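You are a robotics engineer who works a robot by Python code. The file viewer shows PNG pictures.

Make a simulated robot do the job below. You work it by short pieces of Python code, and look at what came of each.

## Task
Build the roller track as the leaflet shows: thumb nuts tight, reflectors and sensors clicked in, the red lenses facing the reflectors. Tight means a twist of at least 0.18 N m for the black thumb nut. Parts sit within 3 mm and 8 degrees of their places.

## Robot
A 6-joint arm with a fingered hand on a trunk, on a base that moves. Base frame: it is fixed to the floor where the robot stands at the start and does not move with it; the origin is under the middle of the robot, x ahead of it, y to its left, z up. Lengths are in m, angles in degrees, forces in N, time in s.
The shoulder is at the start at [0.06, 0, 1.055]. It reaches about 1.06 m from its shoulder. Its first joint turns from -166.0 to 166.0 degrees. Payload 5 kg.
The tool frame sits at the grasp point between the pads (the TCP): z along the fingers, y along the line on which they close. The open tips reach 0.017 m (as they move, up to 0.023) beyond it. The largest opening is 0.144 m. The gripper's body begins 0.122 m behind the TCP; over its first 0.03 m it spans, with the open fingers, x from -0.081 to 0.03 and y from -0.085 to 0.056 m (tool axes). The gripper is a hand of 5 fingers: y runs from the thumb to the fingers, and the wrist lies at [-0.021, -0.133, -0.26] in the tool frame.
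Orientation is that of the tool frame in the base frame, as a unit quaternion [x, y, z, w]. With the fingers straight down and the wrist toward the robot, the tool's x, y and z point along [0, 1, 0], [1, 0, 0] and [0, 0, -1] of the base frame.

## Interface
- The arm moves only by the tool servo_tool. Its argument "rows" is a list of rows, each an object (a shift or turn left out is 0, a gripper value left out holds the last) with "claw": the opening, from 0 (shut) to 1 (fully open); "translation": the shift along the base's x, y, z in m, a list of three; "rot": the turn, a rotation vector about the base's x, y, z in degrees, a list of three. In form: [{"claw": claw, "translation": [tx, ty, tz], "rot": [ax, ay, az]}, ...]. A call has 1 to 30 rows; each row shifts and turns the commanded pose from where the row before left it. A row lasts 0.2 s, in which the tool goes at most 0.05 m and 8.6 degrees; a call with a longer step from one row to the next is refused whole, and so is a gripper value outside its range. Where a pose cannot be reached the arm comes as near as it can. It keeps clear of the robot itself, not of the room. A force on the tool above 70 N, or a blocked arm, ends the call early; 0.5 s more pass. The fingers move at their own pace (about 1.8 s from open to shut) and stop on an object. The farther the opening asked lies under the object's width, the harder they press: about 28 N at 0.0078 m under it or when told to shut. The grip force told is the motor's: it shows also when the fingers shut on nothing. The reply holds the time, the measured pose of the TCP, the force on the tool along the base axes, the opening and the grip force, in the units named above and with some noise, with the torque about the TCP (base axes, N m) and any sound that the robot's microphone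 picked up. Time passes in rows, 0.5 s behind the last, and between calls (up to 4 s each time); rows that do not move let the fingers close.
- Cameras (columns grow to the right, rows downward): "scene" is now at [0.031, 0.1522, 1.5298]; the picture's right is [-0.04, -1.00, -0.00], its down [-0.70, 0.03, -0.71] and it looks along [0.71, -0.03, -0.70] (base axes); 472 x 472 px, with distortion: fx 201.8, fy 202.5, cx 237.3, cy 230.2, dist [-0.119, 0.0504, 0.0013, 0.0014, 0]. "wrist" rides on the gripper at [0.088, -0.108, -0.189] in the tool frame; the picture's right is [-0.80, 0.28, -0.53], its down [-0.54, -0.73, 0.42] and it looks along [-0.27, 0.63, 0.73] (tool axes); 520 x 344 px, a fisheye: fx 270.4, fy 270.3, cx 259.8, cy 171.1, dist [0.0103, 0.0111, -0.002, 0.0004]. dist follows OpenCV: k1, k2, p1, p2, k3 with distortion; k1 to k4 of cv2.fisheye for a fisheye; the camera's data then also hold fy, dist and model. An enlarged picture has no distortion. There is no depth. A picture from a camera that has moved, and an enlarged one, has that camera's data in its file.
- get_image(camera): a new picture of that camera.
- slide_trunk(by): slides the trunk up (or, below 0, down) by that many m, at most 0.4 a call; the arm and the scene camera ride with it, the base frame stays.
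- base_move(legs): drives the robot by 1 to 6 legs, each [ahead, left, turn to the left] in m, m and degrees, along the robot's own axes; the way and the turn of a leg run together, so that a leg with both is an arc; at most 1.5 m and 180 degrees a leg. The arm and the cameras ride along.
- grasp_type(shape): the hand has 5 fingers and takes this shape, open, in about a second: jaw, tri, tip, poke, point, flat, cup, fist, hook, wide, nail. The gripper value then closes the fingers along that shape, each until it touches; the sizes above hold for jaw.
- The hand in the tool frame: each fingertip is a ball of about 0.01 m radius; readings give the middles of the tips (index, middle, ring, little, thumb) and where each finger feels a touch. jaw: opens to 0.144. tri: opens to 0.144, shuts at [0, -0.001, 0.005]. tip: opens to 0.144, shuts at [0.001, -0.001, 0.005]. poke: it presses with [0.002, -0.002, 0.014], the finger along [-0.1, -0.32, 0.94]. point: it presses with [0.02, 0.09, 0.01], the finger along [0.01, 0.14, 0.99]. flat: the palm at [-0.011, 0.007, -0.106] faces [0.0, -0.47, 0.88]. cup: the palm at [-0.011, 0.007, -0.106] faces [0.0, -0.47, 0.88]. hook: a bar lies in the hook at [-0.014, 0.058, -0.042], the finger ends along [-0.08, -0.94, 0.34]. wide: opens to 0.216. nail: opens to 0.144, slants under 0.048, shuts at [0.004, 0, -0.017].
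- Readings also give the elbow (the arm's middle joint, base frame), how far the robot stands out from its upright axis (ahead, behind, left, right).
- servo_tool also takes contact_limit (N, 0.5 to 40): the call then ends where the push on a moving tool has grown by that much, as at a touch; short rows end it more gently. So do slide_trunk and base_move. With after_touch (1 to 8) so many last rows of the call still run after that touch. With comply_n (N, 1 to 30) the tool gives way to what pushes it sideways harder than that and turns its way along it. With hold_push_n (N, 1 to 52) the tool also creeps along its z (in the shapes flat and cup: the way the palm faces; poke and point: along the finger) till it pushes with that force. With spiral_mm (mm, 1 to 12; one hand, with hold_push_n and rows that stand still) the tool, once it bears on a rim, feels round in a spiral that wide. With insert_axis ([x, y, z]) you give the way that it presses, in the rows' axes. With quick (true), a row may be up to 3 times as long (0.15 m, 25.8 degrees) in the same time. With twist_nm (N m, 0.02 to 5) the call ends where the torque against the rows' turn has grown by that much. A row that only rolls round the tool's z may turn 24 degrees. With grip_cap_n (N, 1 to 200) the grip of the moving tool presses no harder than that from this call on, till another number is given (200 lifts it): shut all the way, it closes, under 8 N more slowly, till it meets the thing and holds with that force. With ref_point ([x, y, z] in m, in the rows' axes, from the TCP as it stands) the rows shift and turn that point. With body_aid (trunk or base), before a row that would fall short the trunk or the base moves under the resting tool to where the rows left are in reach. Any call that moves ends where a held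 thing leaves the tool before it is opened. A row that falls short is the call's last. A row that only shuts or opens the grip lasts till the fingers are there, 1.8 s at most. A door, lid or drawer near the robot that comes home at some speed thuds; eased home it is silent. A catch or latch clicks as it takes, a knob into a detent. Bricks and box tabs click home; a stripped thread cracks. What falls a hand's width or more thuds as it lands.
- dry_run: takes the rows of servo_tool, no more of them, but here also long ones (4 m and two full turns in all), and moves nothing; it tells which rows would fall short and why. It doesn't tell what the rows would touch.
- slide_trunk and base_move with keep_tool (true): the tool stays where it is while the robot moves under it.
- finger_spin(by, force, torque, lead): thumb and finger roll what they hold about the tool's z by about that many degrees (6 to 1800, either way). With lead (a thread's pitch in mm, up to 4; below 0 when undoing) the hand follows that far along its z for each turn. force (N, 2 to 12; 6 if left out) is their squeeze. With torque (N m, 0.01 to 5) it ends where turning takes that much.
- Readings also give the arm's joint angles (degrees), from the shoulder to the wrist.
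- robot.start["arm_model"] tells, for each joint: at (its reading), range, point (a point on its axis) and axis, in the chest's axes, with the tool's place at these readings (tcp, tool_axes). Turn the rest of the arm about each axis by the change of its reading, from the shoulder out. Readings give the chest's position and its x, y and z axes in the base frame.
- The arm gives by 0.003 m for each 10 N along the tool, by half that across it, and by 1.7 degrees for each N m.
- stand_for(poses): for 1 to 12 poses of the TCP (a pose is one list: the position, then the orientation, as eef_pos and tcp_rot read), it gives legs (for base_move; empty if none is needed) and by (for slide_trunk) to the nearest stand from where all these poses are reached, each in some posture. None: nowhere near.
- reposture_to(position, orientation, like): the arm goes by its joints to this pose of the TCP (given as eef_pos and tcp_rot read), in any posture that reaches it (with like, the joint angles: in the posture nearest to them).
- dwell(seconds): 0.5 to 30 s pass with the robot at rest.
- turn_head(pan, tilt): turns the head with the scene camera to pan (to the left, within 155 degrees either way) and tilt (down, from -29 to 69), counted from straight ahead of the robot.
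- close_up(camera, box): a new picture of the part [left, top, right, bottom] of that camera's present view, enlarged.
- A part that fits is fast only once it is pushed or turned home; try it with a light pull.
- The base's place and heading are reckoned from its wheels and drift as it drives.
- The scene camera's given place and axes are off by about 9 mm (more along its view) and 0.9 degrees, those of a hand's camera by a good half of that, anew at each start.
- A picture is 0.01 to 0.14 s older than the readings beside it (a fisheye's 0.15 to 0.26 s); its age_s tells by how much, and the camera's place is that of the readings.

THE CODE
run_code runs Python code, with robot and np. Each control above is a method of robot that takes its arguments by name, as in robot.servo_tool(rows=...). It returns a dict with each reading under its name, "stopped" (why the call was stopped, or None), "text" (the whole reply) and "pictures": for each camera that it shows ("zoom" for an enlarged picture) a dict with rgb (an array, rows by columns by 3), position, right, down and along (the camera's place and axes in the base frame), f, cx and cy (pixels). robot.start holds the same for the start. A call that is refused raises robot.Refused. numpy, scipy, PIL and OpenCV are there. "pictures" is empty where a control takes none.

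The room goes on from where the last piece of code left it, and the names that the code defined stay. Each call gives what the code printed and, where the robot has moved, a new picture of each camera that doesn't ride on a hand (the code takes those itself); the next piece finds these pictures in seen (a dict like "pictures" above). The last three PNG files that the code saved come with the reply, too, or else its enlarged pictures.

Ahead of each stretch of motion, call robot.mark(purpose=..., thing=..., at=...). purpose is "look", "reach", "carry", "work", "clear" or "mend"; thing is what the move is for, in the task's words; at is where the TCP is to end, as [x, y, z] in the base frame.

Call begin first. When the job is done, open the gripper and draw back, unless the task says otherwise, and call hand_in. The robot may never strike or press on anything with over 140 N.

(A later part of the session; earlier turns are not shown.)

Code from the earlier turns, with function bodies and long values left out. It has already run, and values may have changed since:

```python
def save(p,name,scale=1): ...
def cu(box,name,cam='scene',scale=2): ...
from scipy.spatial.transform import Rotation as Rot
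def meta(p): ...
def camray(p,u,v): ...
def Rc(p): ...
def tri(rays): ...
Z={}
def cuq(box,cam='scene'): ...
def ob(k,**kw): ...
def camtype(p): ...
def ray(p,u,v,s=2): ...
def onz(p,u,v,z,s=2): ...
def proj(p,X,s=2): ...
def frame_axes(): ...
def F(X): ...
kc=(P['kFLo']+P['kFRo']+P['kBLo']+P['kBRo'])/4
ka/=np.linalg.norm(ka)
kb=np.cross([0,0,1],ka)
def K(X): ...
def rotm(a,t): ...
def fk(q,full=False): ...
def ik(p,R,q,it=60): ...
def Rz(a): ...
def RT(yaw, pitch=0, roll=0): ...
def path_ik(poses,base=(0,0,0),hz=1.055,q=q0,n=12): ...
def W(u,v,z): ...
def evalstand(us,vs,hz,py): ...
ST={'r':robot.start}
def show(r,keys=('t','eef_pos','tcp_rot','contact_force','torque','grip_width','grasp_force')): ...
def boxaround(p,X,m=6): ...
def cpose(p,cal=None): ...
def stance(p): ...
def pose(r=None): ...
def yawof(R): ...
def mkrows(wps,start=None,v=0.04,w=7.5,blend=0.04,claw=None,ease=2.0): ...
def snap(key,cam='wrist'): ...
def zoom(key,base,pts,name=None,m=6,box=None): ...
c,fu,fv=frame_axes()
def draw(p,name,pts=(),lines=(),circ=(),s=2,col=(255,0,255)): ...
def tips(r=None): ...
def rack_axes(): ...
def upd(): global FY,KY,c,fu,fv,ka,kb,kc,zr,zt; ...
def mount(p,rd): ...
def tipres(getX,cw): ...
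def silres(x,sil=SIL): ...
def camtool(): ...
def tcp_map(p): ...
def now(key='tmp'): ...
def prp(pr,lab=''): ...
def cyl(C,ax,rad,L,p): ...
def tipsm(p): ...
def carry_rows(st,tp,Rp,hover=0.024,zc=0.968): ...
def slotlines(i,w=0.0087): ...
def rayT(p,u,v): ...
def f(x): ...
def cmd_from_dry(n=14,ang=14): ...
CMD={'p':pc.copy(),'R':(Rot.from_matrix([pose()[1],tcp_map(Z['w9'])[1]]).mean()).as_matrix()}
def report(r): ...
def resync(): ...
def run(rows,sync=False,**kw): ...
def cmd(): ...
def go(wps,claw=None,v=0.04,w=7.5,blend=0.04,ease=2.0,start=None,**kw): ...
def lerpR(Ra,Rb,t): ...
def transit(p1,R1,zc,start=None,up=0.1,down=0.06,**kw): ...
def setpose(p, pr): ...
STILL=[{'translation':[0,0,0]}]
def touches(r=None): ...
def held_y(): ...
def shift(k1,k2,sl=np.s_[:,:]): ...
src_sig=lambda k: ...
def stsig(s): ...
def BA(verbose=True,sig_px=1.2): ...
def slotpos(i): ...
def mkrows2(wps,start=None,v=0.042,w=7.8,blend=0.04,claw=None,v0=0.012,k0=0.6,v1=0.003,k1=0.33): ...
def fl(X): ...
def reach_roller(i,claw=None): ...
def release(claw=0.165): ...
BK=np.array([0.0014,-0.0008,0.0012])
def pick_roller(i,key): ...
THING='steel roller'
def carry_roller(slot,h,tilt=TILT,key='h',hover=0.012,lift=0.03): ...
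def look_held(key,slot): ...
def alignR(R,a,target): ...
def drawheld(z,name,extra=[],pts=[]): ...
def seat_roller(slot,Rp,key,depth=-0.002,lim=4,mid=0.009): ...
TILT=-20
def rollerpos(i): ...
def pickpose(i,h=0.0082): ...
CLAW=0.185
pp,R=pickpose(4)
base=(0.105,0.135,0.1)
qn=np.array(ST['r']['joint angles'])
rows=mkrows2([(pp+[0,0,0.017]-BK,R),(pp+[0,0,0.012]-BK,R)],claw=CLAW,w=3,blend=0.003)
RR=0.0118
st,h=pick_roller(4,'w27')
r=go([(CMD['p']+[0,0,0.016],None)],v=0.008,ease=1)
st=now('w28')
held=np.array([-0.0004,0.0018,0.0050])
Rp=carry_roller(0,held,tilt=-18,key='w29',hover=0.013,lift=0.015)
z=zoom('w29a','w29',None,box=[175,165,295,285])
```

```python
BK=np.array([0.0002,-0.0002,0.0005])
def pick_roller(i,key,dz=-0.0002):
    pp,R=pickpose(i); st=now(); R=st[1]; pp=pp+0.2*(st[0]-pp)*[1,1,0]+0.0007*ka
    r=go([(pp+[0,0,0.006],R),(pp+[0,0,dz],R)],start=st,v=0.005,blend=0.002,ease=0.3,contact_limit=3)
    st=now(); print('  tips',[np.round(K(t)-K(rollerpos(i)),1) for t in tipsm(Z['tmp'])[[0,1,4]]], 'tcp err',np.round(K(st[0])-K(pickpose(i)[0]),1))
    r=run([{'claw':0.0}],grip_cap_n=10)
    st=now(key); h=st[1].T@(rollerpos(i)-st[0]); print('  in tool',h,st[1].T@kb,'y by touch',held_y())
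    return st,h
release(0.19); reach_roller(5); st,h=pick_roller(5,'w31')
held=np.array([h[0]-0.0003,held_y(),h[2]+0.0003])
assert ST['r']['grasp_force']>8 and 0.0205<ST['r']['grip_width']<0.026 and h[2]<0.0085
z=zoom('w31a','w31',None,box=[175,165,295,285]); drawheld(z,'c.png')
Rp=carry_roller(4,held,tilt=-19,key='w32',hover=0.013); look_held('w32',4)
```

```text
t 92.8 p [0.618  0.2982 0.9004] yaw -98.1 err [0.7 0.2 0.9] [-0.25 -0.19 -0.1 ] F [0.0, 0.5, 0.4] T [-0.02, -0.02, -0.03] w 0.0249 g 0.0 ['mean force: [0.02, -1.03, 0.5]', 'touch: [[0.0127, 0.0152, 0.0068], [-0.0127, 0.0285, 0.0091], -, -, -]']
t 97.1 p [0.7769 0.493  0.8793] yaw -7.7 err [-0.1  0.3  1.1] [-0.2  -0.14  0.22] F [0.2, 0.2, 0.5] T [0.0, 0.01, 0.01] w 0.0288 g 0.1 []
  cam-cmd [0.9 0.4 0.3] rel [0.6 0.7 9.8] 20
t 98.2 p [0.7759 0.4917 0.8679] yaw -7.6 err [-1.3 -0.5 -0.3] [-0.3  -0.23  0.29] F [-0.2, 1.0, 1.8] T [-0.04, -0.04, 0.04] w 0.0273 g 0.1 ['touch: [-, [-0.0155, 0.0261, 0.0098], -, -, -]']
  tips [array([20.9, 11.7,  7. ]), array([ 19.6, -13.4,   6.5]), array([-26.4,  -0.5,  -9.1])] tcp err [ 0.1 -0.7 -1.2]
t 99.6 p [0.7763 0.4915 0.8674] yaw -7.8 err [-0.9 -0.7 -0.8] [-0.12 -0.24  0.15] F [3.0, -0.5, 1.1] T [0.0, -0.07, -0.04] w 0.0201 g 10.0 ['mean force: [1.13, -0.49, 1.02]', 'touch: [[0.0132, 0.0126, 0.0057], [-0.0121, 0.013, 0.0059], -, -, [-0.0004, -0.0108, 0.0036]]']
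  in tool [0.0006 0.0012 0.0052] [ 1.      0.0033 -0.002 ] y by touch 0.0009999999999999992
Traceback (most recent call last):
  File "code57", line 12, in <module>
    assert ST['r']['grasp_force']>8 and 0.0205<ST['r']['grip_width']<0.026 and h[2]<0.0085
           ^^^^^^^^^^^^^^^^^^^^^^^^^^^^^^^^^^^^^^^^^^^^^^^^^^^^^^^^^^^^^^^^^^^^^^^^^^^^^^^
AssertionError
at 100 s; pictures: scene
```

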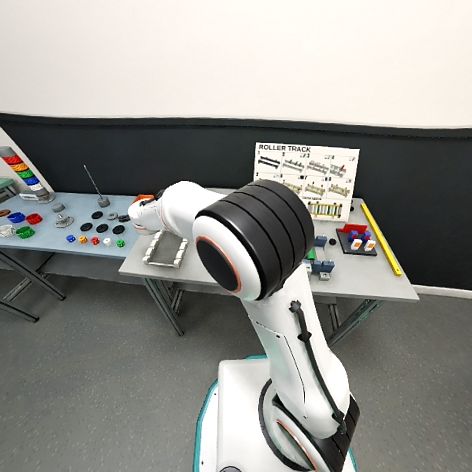

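```python
z=zoom('w31a','w31',None,box=[175,165,295,285]); drawheld(z,'c.png')
Rp=carry_roller(4,held,tilt=-19,key='w32',hover=0.013); look_held('w32',4)
```

```text
t 104.4 p [0.5926 0.1384 0.9142] yaw -97.9 err [-1.9  0.2  0.7] [-0.04 -0.04  0.14] F [-0.5, -0.7, -0.9] T [0.02, -0.01, -0.01] w 0.0191 g 10.3 ['touch: [[0.0116, 0.0116, 0.0062], [-0.0117, 0.0117, 0.0054], -, -, [0.0001, -0.012, 0.0052]]']
  cam-cmd [-0.2 -0.2  1.3] held y -0.0001749999999999998 22
at 104 s; pictures: scene, c.png, a.png, b.png
```

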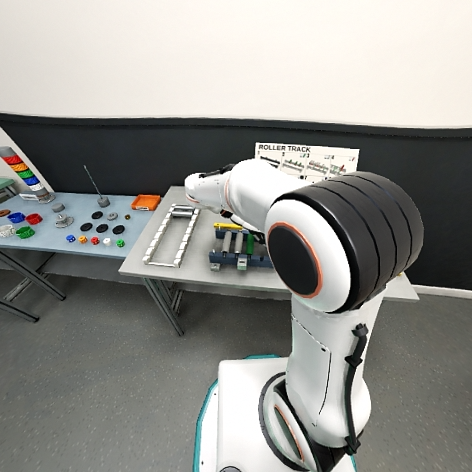

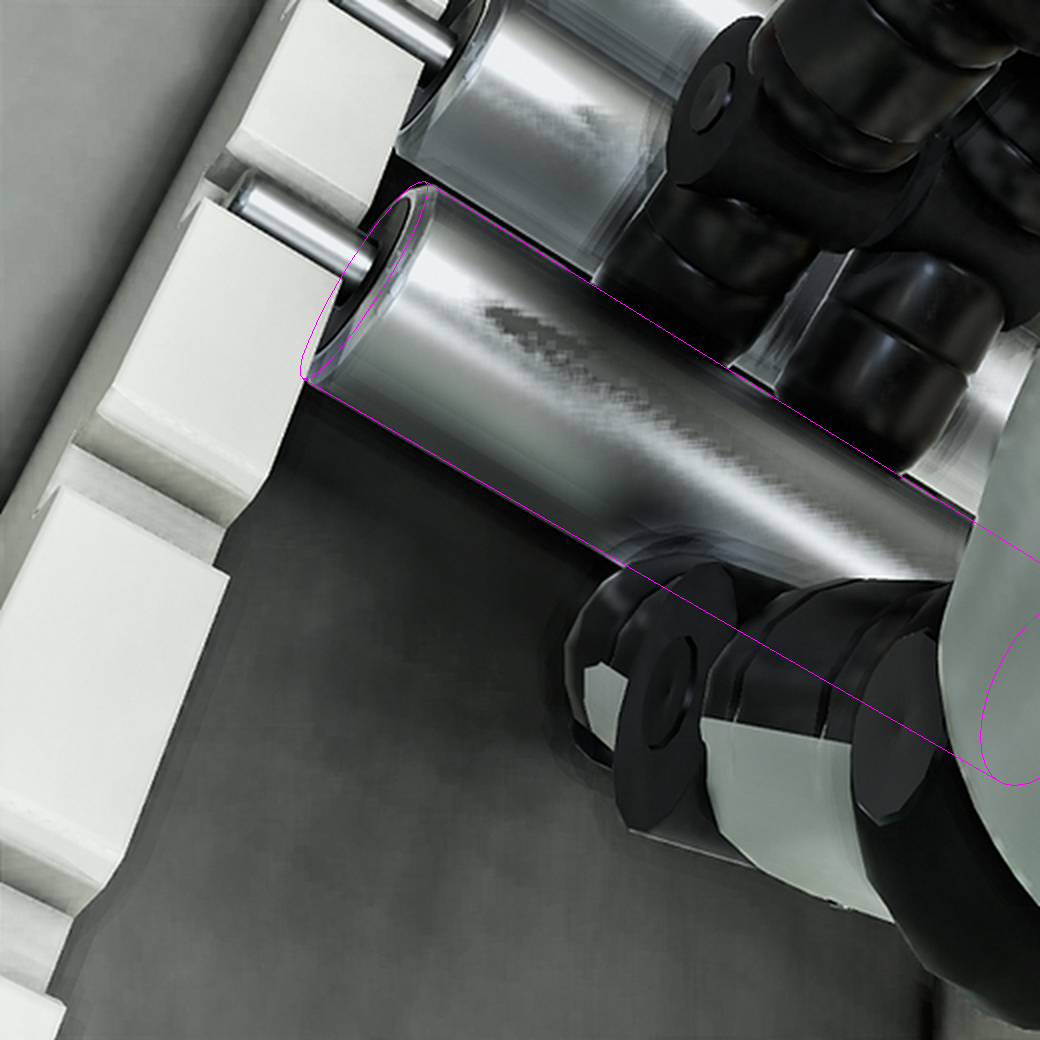

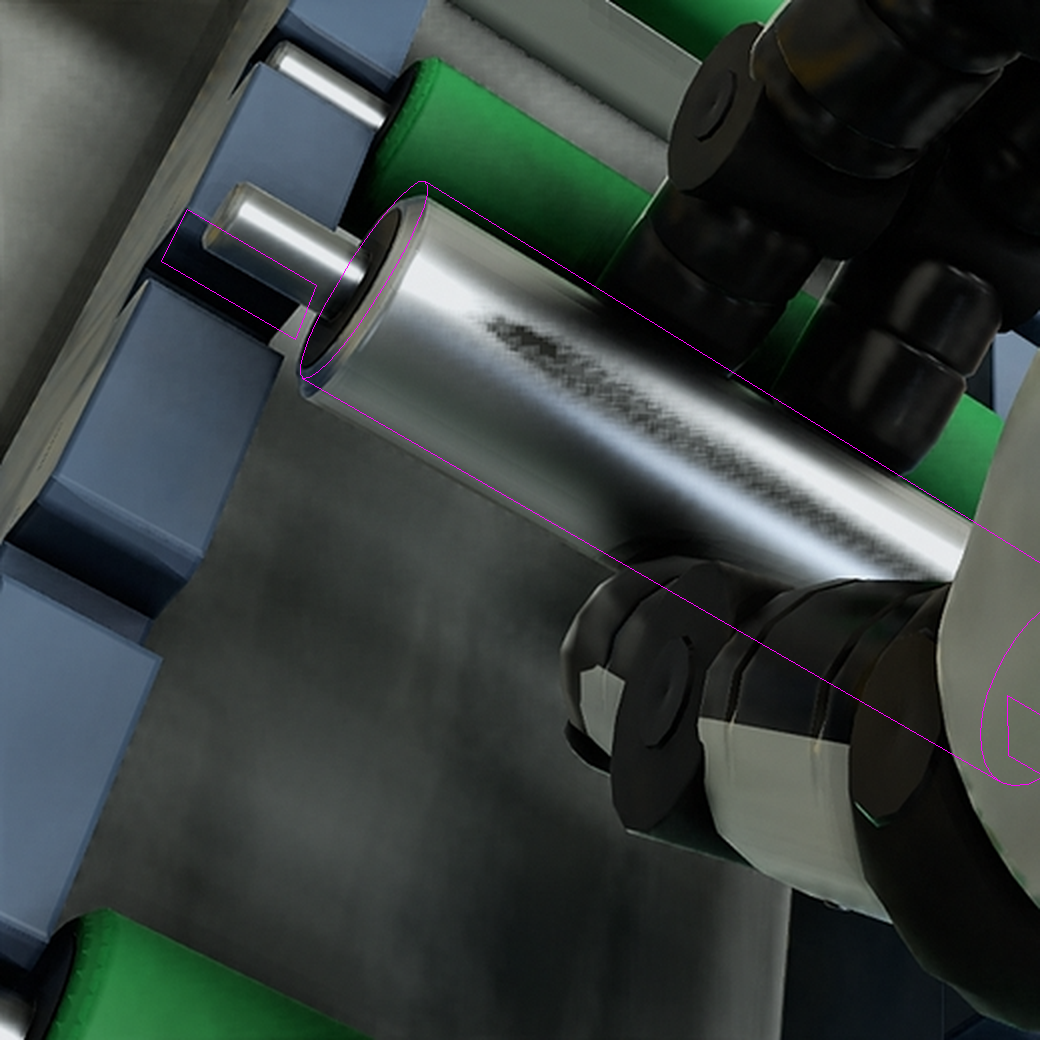

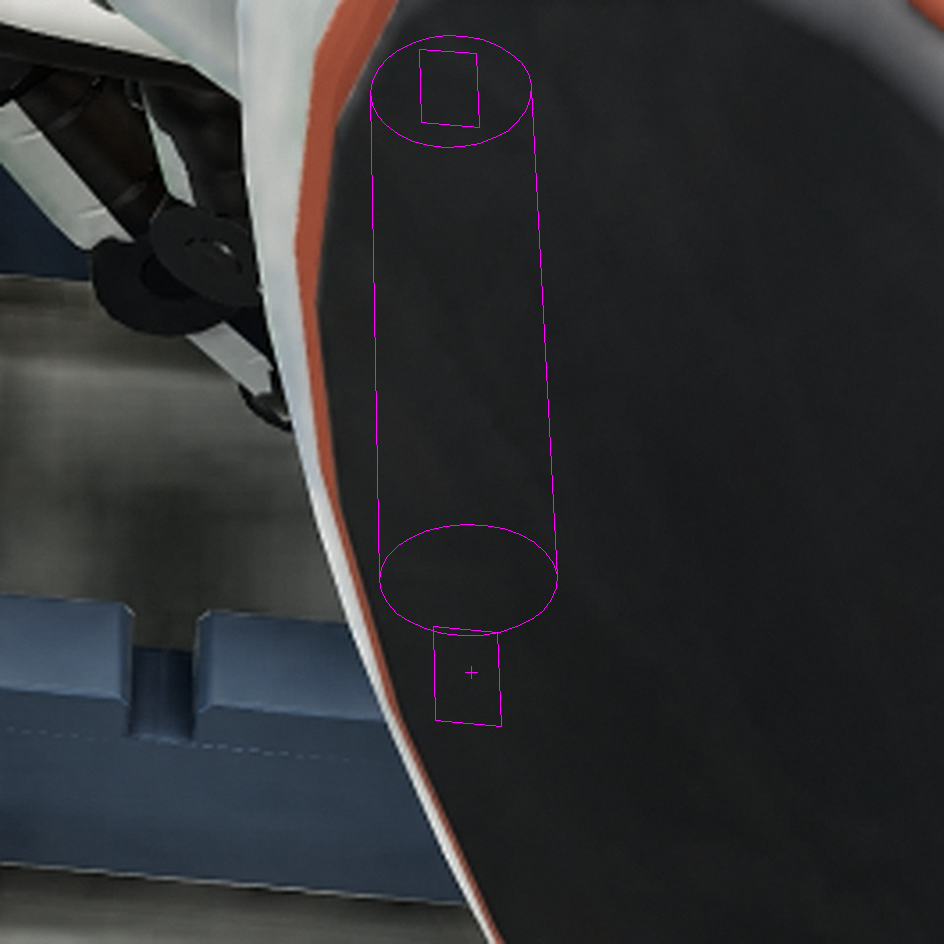

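```python
held=np.array([0.0003,0.0000,0.0058]); hax=np.array([1,-0.016,0.005])
seat_roller(4,Rp,'w33')
```

```text
roller [-1.8 -0.3 13.7] yaw 0.14
t 106.0 p [0.5947 0.1355 0.9001] yaw -98.6 err [ 0.1 -1.  -0.5] [-0.13  0.26  0.44] F [0.1, -0.5, 0.6] T [-0.01, -0.05, -0.01] w 0.0191 g 9.7 ['touch: [[0.0119, 0.0114, 0.0063], [-0.0121, 0.0122, 0.0046], -, -, [0.0002, -0.0118, 0.0052]]', "stopped in row 5: the force on the tool changed by as much as was asked; the commanded pose now lies on the row's line, as far along as the tool got"]
  roller [ 1.2 -0.2  0.8]
at 106 s; pictures: scene, a.png, b.png
```

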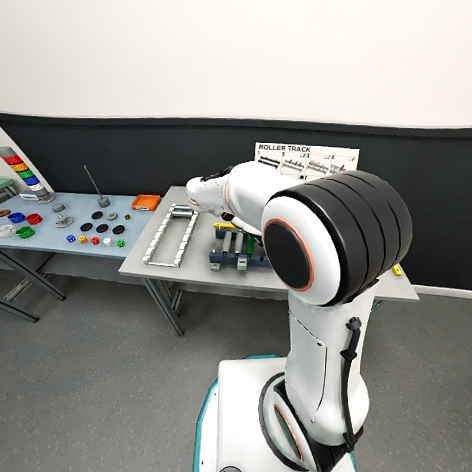

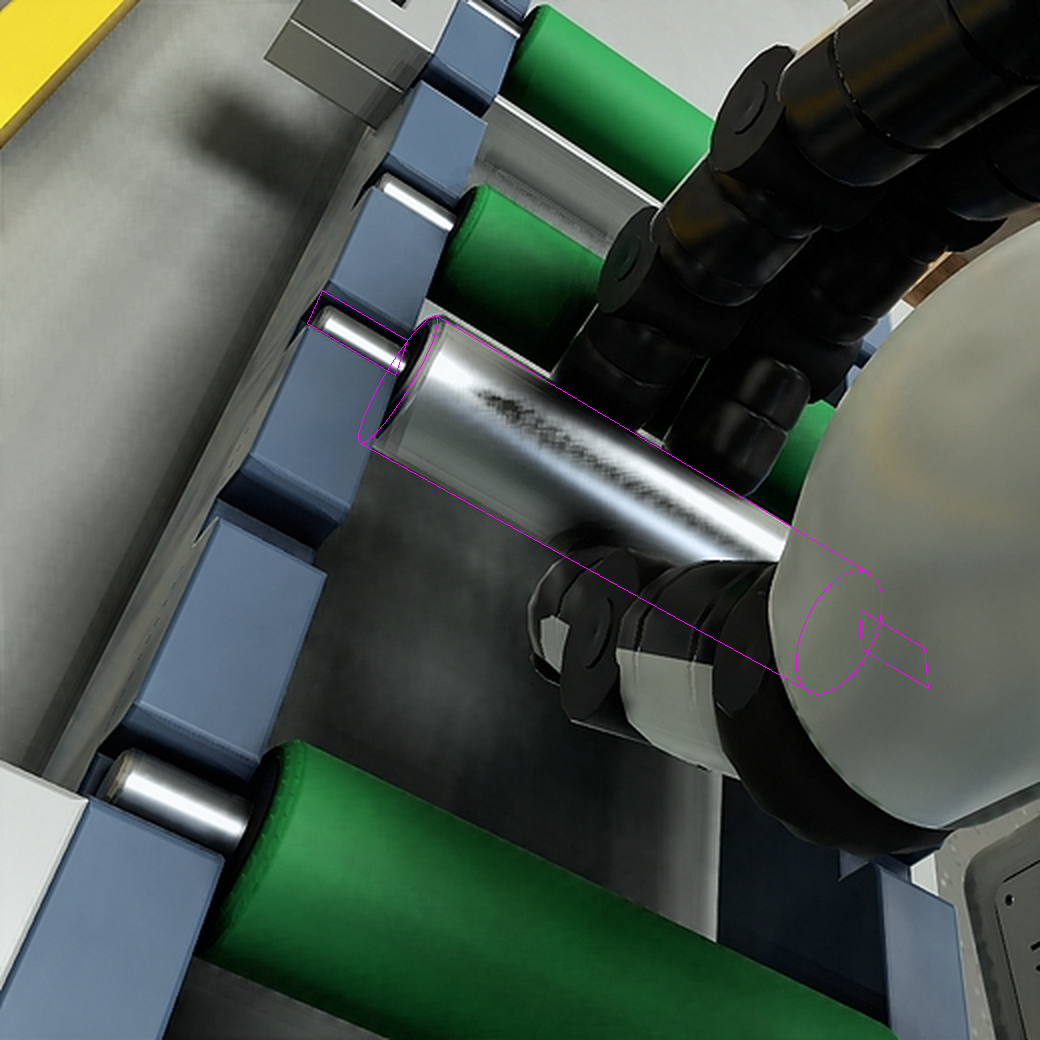

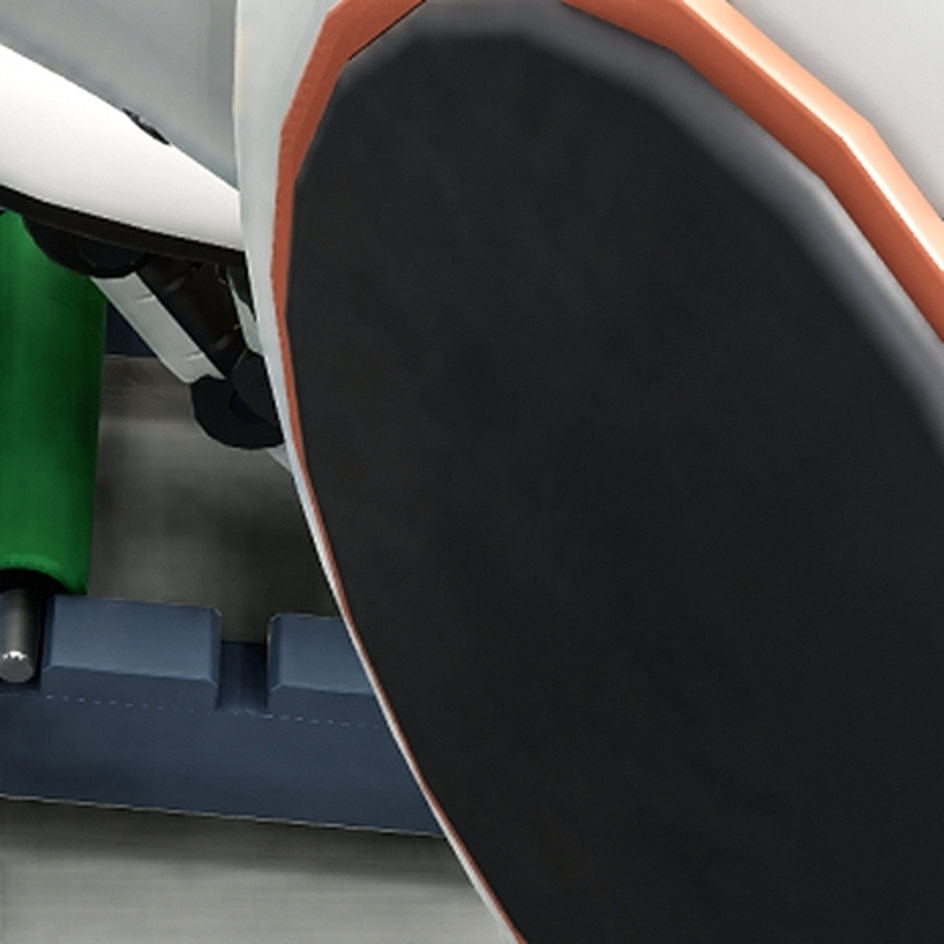

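```python
release(0.19); TILT=-16; reach_roller(6); st,h=pick_roller(6,'w34')
held=np.array([h[0]-0.0002,held_y(),h[2]+0.0003]); hax=np.array([1.,0,0])
assert ST['r']['grasp_force']>8 and 0.0185<ST['r']['grip_width']<0.026 and h[2]<0.0085
z=zoom('w34a','w34',None,box=[175,165,295,285]); drawheld(z,'c.png')
Rp=carry_roller(3,held,tilt=3,key='w35',hover=0.022); report(robot.dwell(seconds=0.5)); now('w35'); look_held('w35',3)
```

```text
t 107.8 p [0.5949 0.1365 0.9005] yaw -98.6 err [ 0.3 -0.  -0.1] [-0.24  0.27  0.44] F [-0.6, 5.1, 2.0] T [-0.07, 0.03, -0.06] w 0.0261 g 0.1 ['mean force: [0.14, 2.52, 1.34]', 'touch: [[0.0092, 0.0308, 0.0123], [-0.0168, 0.0303, 0.0114], -, -, -]']
t 112.5 p [0.818  0.4877 0.8797] yaw -8.1 err [ 1.5  0.5 -0.2] [-0.01  0.03 -0.11] F [0.1, 0.2, -0.2] T [0.04, 0.01, 0.03] w 0.0274 g 0.2 []
  cam-cmd [ 1.8 -0.3 -0.6] rel [1.6 0.1 8.9] 21
t 113.5 p [0.8162 0.4875 0.8715] yaw -8.1 err [0.3 0.3 0.7] [-0.01  0.03 -0.11] F [-0.7, -0.1, 1.2] T [0.01, -0.05, -0.03] w 0.0274 g 0.1 ['touch: [-, [-0.0135, 0.0283, 0.0112], -, -, -]']
  tips [array([20.9, 13.4,  9. ]), array([ 20.8, -13.4,  10.6]), array([-27.5,   0.1,  -2.7])] tcp err [0.1 0.2 2.1]
t 114.8 p [0.8158 0.4857 0.8708] yaw -8.1 err [-0.1 -1.5  0. ] [-0.01  0.03 -0.11] F [1.4, -0.3, 2.3] T [0.0, -0.04, -0.03] w 0.0192 g 10.3 ['mean force: [0.86, 0.19, 1.45]', 'touch: [[0.0125, 0.0121, 0.0067], [-0.0119, 0.0129, 0.0067], -, -, [-0.0004, -0.0115, 0.0058]]']
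  in tool [0.0011 0.0021 0.0085] [ 1.     -0.0032  0.0009] y by touch 0.0005000000000000004
Traceback (most recent call last):
  File "code60", line 4, in <module>
    assert ST['r']['grasp_force']>8 and 0.0185<ST['r']['grip_width']<0.026 and h[2]<0.0085
           ^^^^^^^^^^^^^^^^^^^^^^^^^^^^^^^^^^^^^^^^^^^^^^^^^^^^^^^^^^^^^^^^^^^^^^^^^^^^^^^
AssertionError
at 115 s; pictures: scene
```

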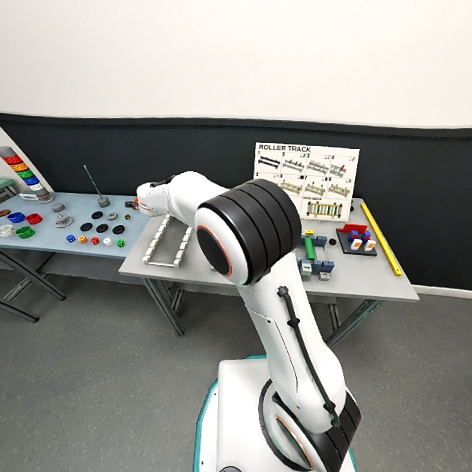

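```python
z=zoom('w34a','w34',None,box=[175,165,295,285]); drawheld(z,'a.png')
robot.mark(purpose='carry',thing=THING,at=fl(slotpos(3)+[0,0,0.022]))
r=go([(CMD['p']+[0,0,0.016],None)],v=0.008,ease=1)
st=now('w35'); z=zoom('w35a','w35',None,box=[175,165,295,285]); drawheld(z,'b.png'); print(held,held_y())
```

```text
t 116.0 p [0.8171 0.4868 0.887 ] yaw -8.1 err [ 1.2 -0.4  0.2] [ 0.08  0.1  -0.1 ] F [-0.1, 0.9, -2.3] T [0.04, 0.0, 0.0] w 0.0184 g 9.8 ['touch: [[0.0121, 0.012, 0.0082], [-0.0116, 0.0119, 0.0067], -, -, [-0.0005, -0.0108, 0.0064]]']
[0.0009 0.0005 0.0088] 0.000575
at 116 s; pictures: scene, a.png, b.png
```

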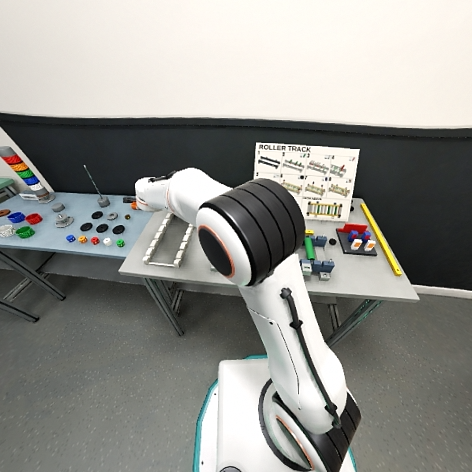

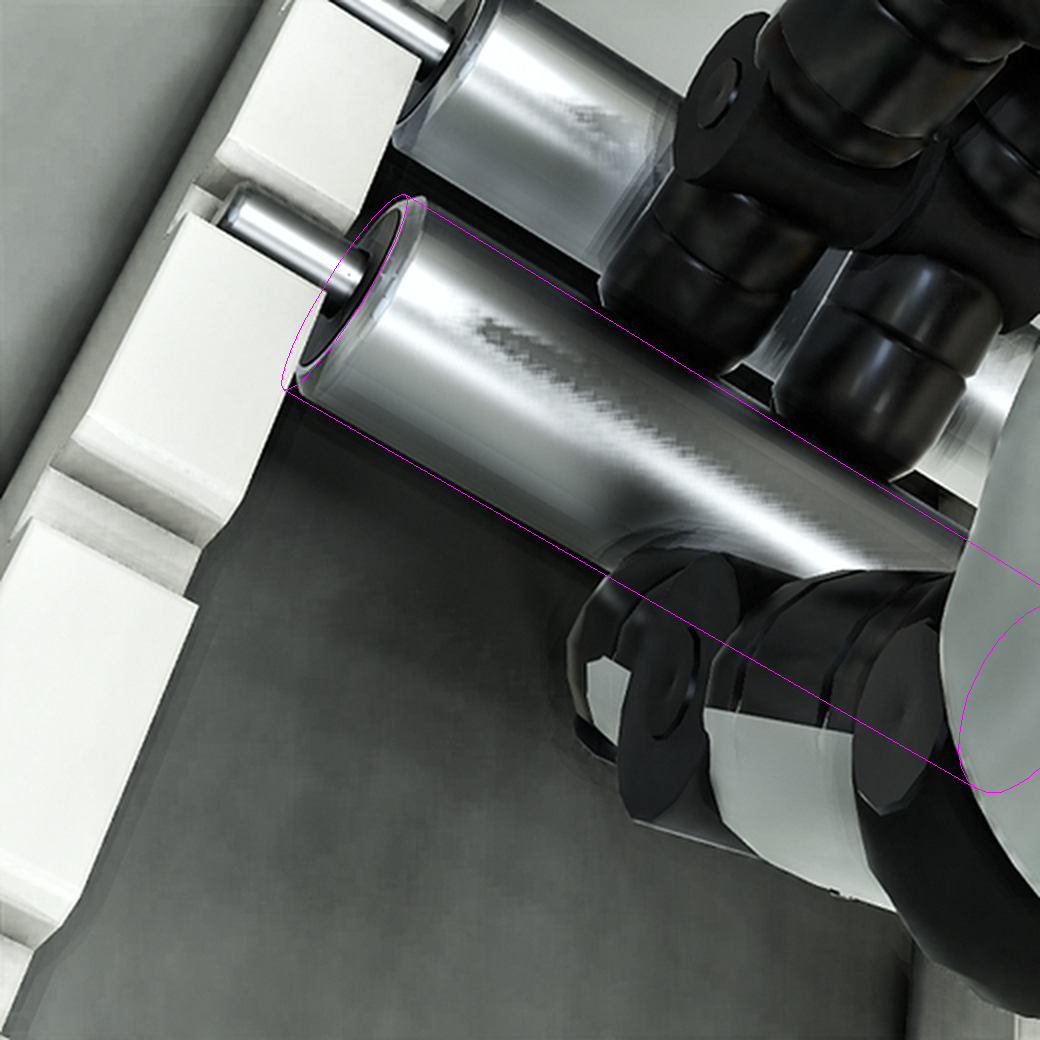

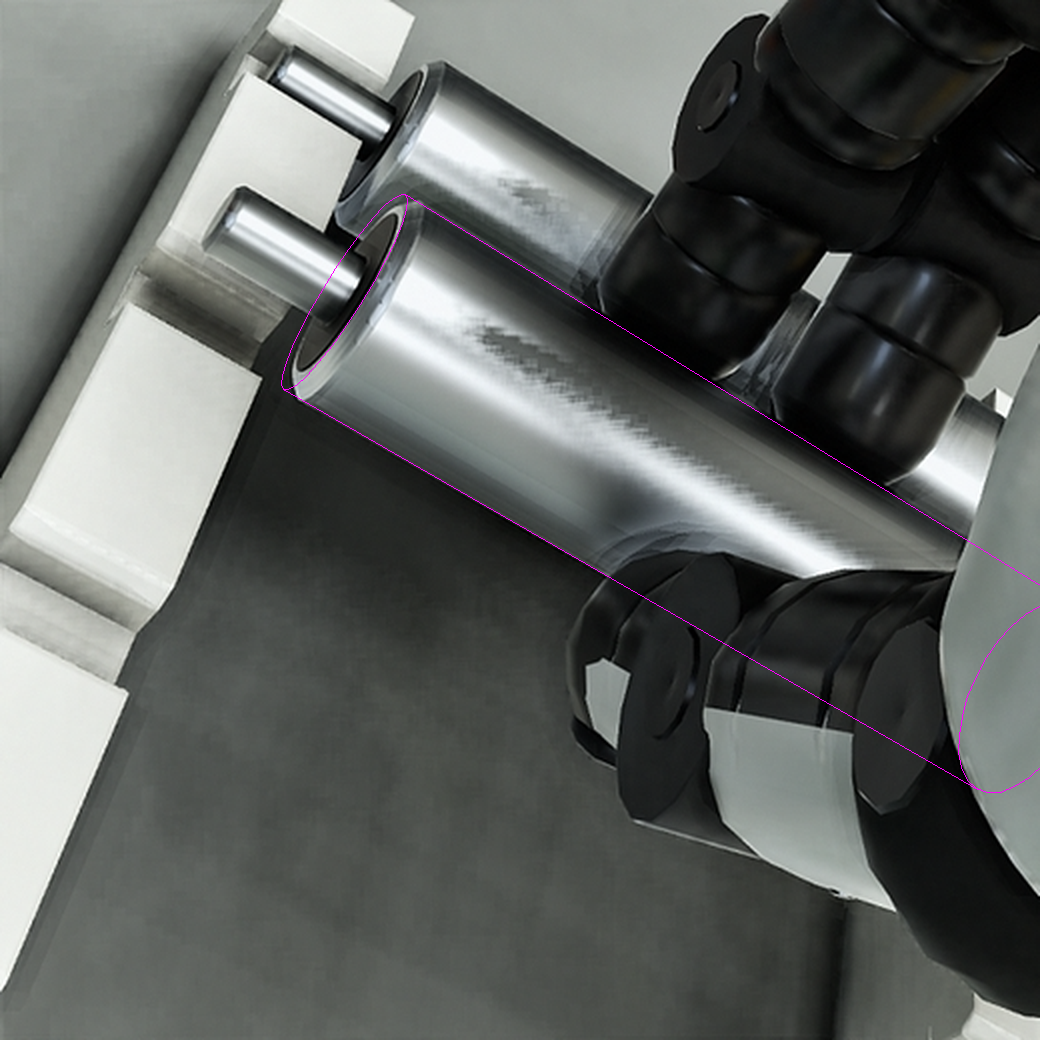

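```python
held=np.array([0.0003,0.0007,0.0090])
Rp=carry_roller(3,held,tilt=2,key='w36',hover=0.020,lift=0.015); look_held('w36',3)
st=now(); print(np.round(F(st[0]+st[1]@held)-F(slotpos(3)),1))
```

```text
t 120.7 p [0.6008 0.1747 0.9255] yaw -98.0 err [ 1.  -0.8  0.8] [0.07 0.02 0.  ] F [-0.5, -0.8, -1.0] T [0.02, 0.02, 0.03] w 0.0179 g 10.2 ['touch: [[0.0128, 0.0113, 0.0077], [-0.0124, 0.0128, 0.0075], -, -, [-0.0006, -0.0107, 0.0057]]']
  cam-cmd [ 1.8 -2.   1.1] held y 0.0006750000000000003 22
[ 0.5  1.9 21.1]
at 121 s; pictures: scene, a.png, b.png
```

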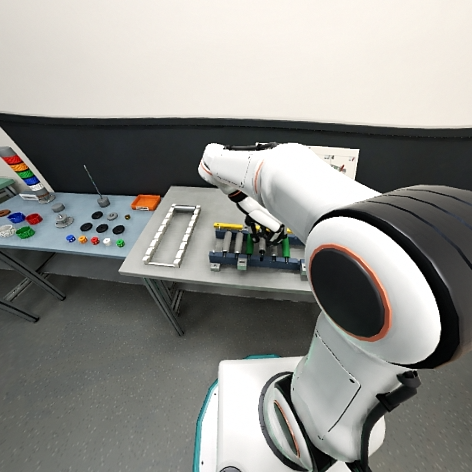

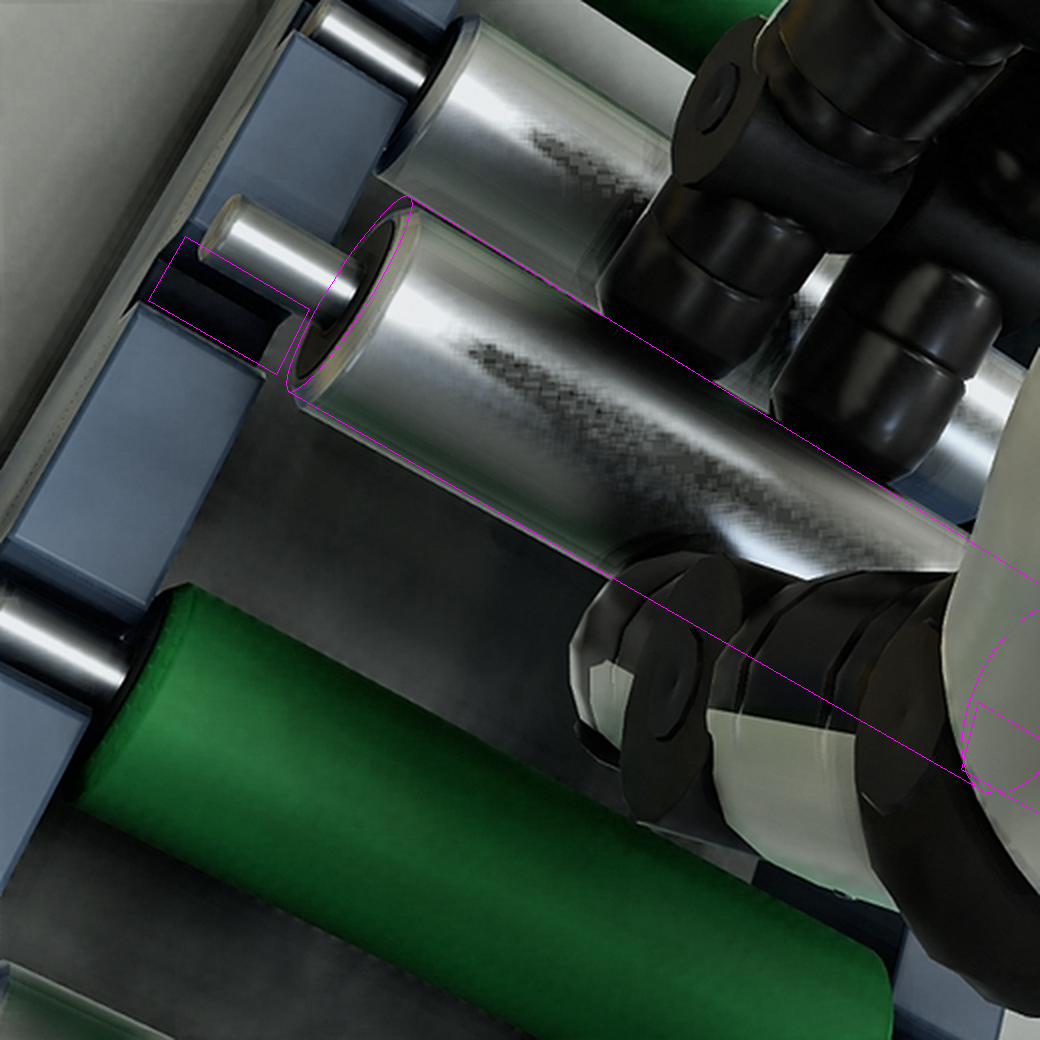

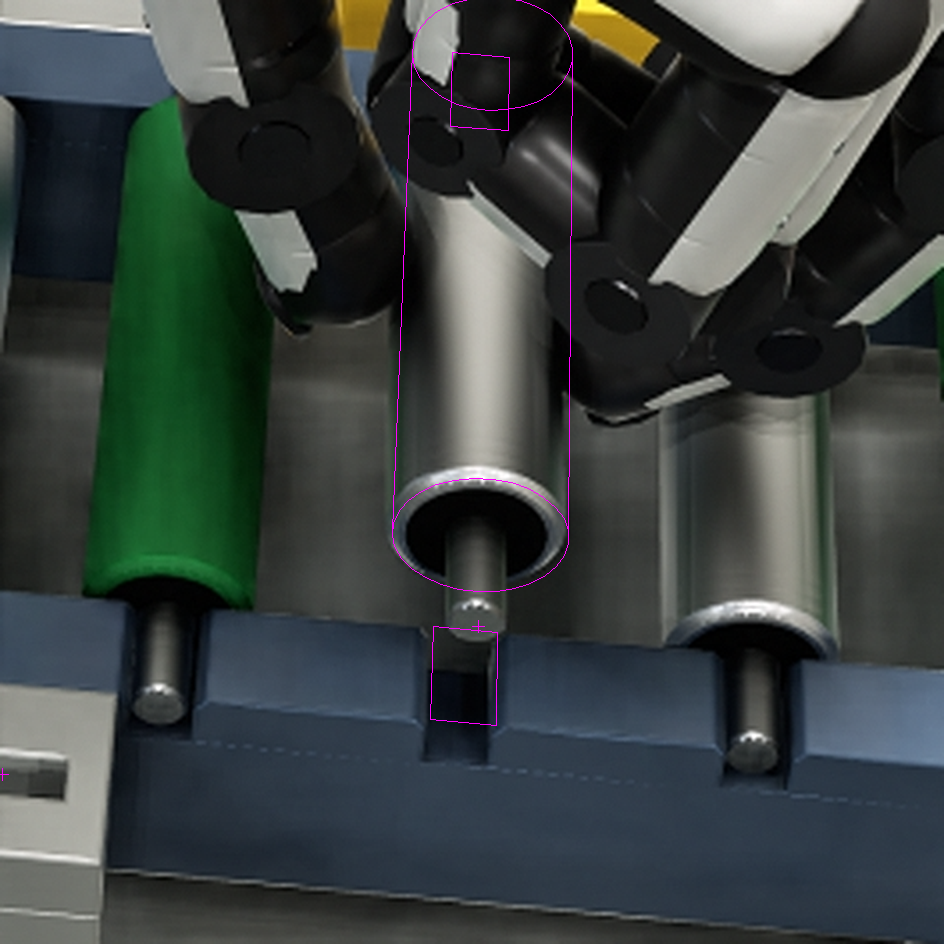

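```python
held=np.array([0.0005,0.0004,0.0092]); hax=np.array([1,-0.006,0.012])
seat_roller(3,Rp,'w37',depth=0.002,lim=2.5,mid=0.016); print(ST['r']['fingertips'])
```

```text
roller [ 0.2  2.1 20.9] yaw -0.02
t 122.4 p [0.5985 0.1768 0.9128] yaw -98.0 err [-0.2  0.9  0.3] [-0.12  0.05  0.34] F [0.2, 0.7, -0.2] T [-0.04, 0.03, 0.01] w 0.0177 g 10.3 ['touch: [[0.0128, 0.012, 0.0079], [-0.0121, 0.0166, 0.0076], -, -, [-0.0002, -0.0109, 0.0074]]', "stopped in row 6: the force on the tool changed by as much as was asked; the commanded pose now lies on the row's line, as far along as the tool got"]
  roller [-1.8 -0.1  8.7]
[[0.0127, 0.0198, 0.0059], [-0.0114, 0.0194, 0.006], [-0.0359, -0.0061, -0.0933], [-0.0519, -0.0079, -0.1001], [0.0003, -0.0201, 0.0036]]
at 122 s; pictures: scene, a.png, b.png
```

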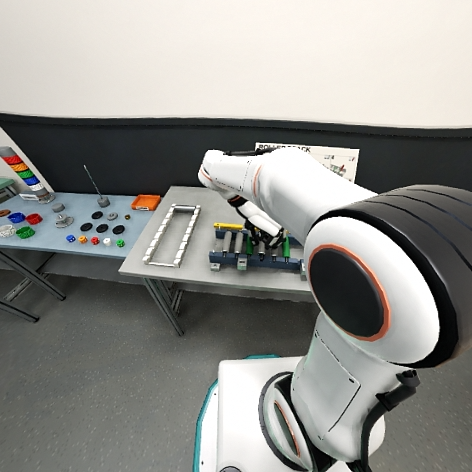

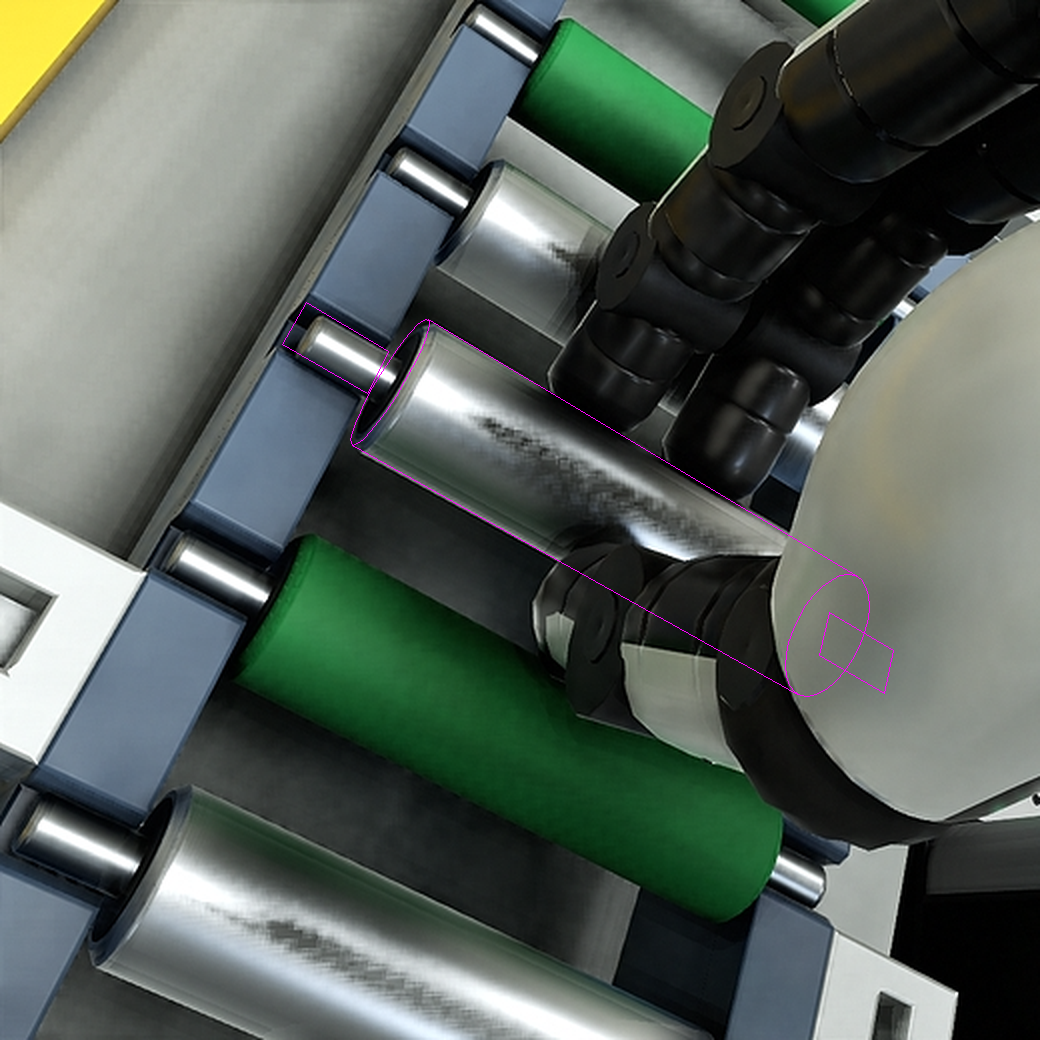

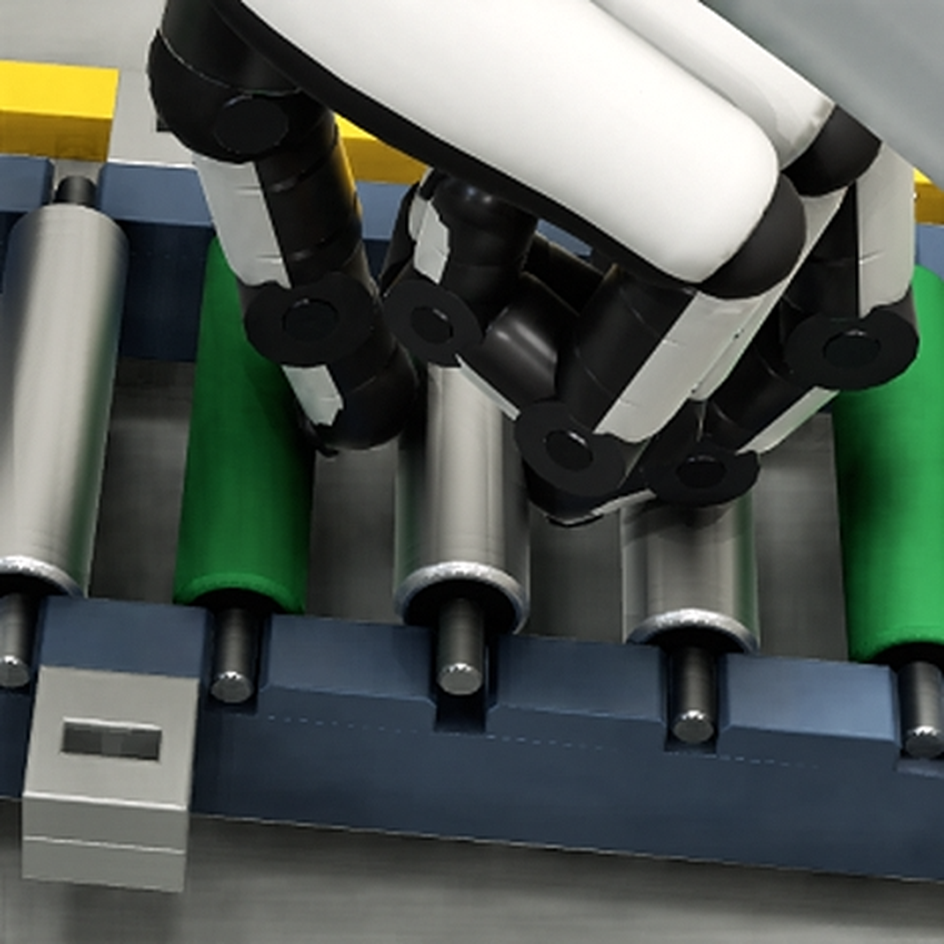

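```python
release(0.16)
now('w38'); z=zoom('w38a','w38',None,box=[150,130,330,310]); draw(z,'a.png',lines=cyl(slotpos(3),fv,RR,0.093,z))
snap('s38','scene'); zoom('s38a','s38',[slotpos(3)-0.07*fv,slotpos(3)+0.07*fv],'b.png',m=10)
```

```text
t 123.5 p [0.5981 0.1765 0.9132] yaw -98.0 err [-0.6  0.6  0.7] [-0.    0.04  0.34] F [0.0, -0.7, 2.4] T [0.0, 0.01, -0.02] w 0.0242 g 0.0 ['mean force: [0.13, 0.06, 0.66]', 'touch: [-, [-0.012, 0.0349, 0.0071], -, -, [0.0044, -0.0292, 0.0115]]']
at 123 s; pictures: scene, a.png, b.png
```

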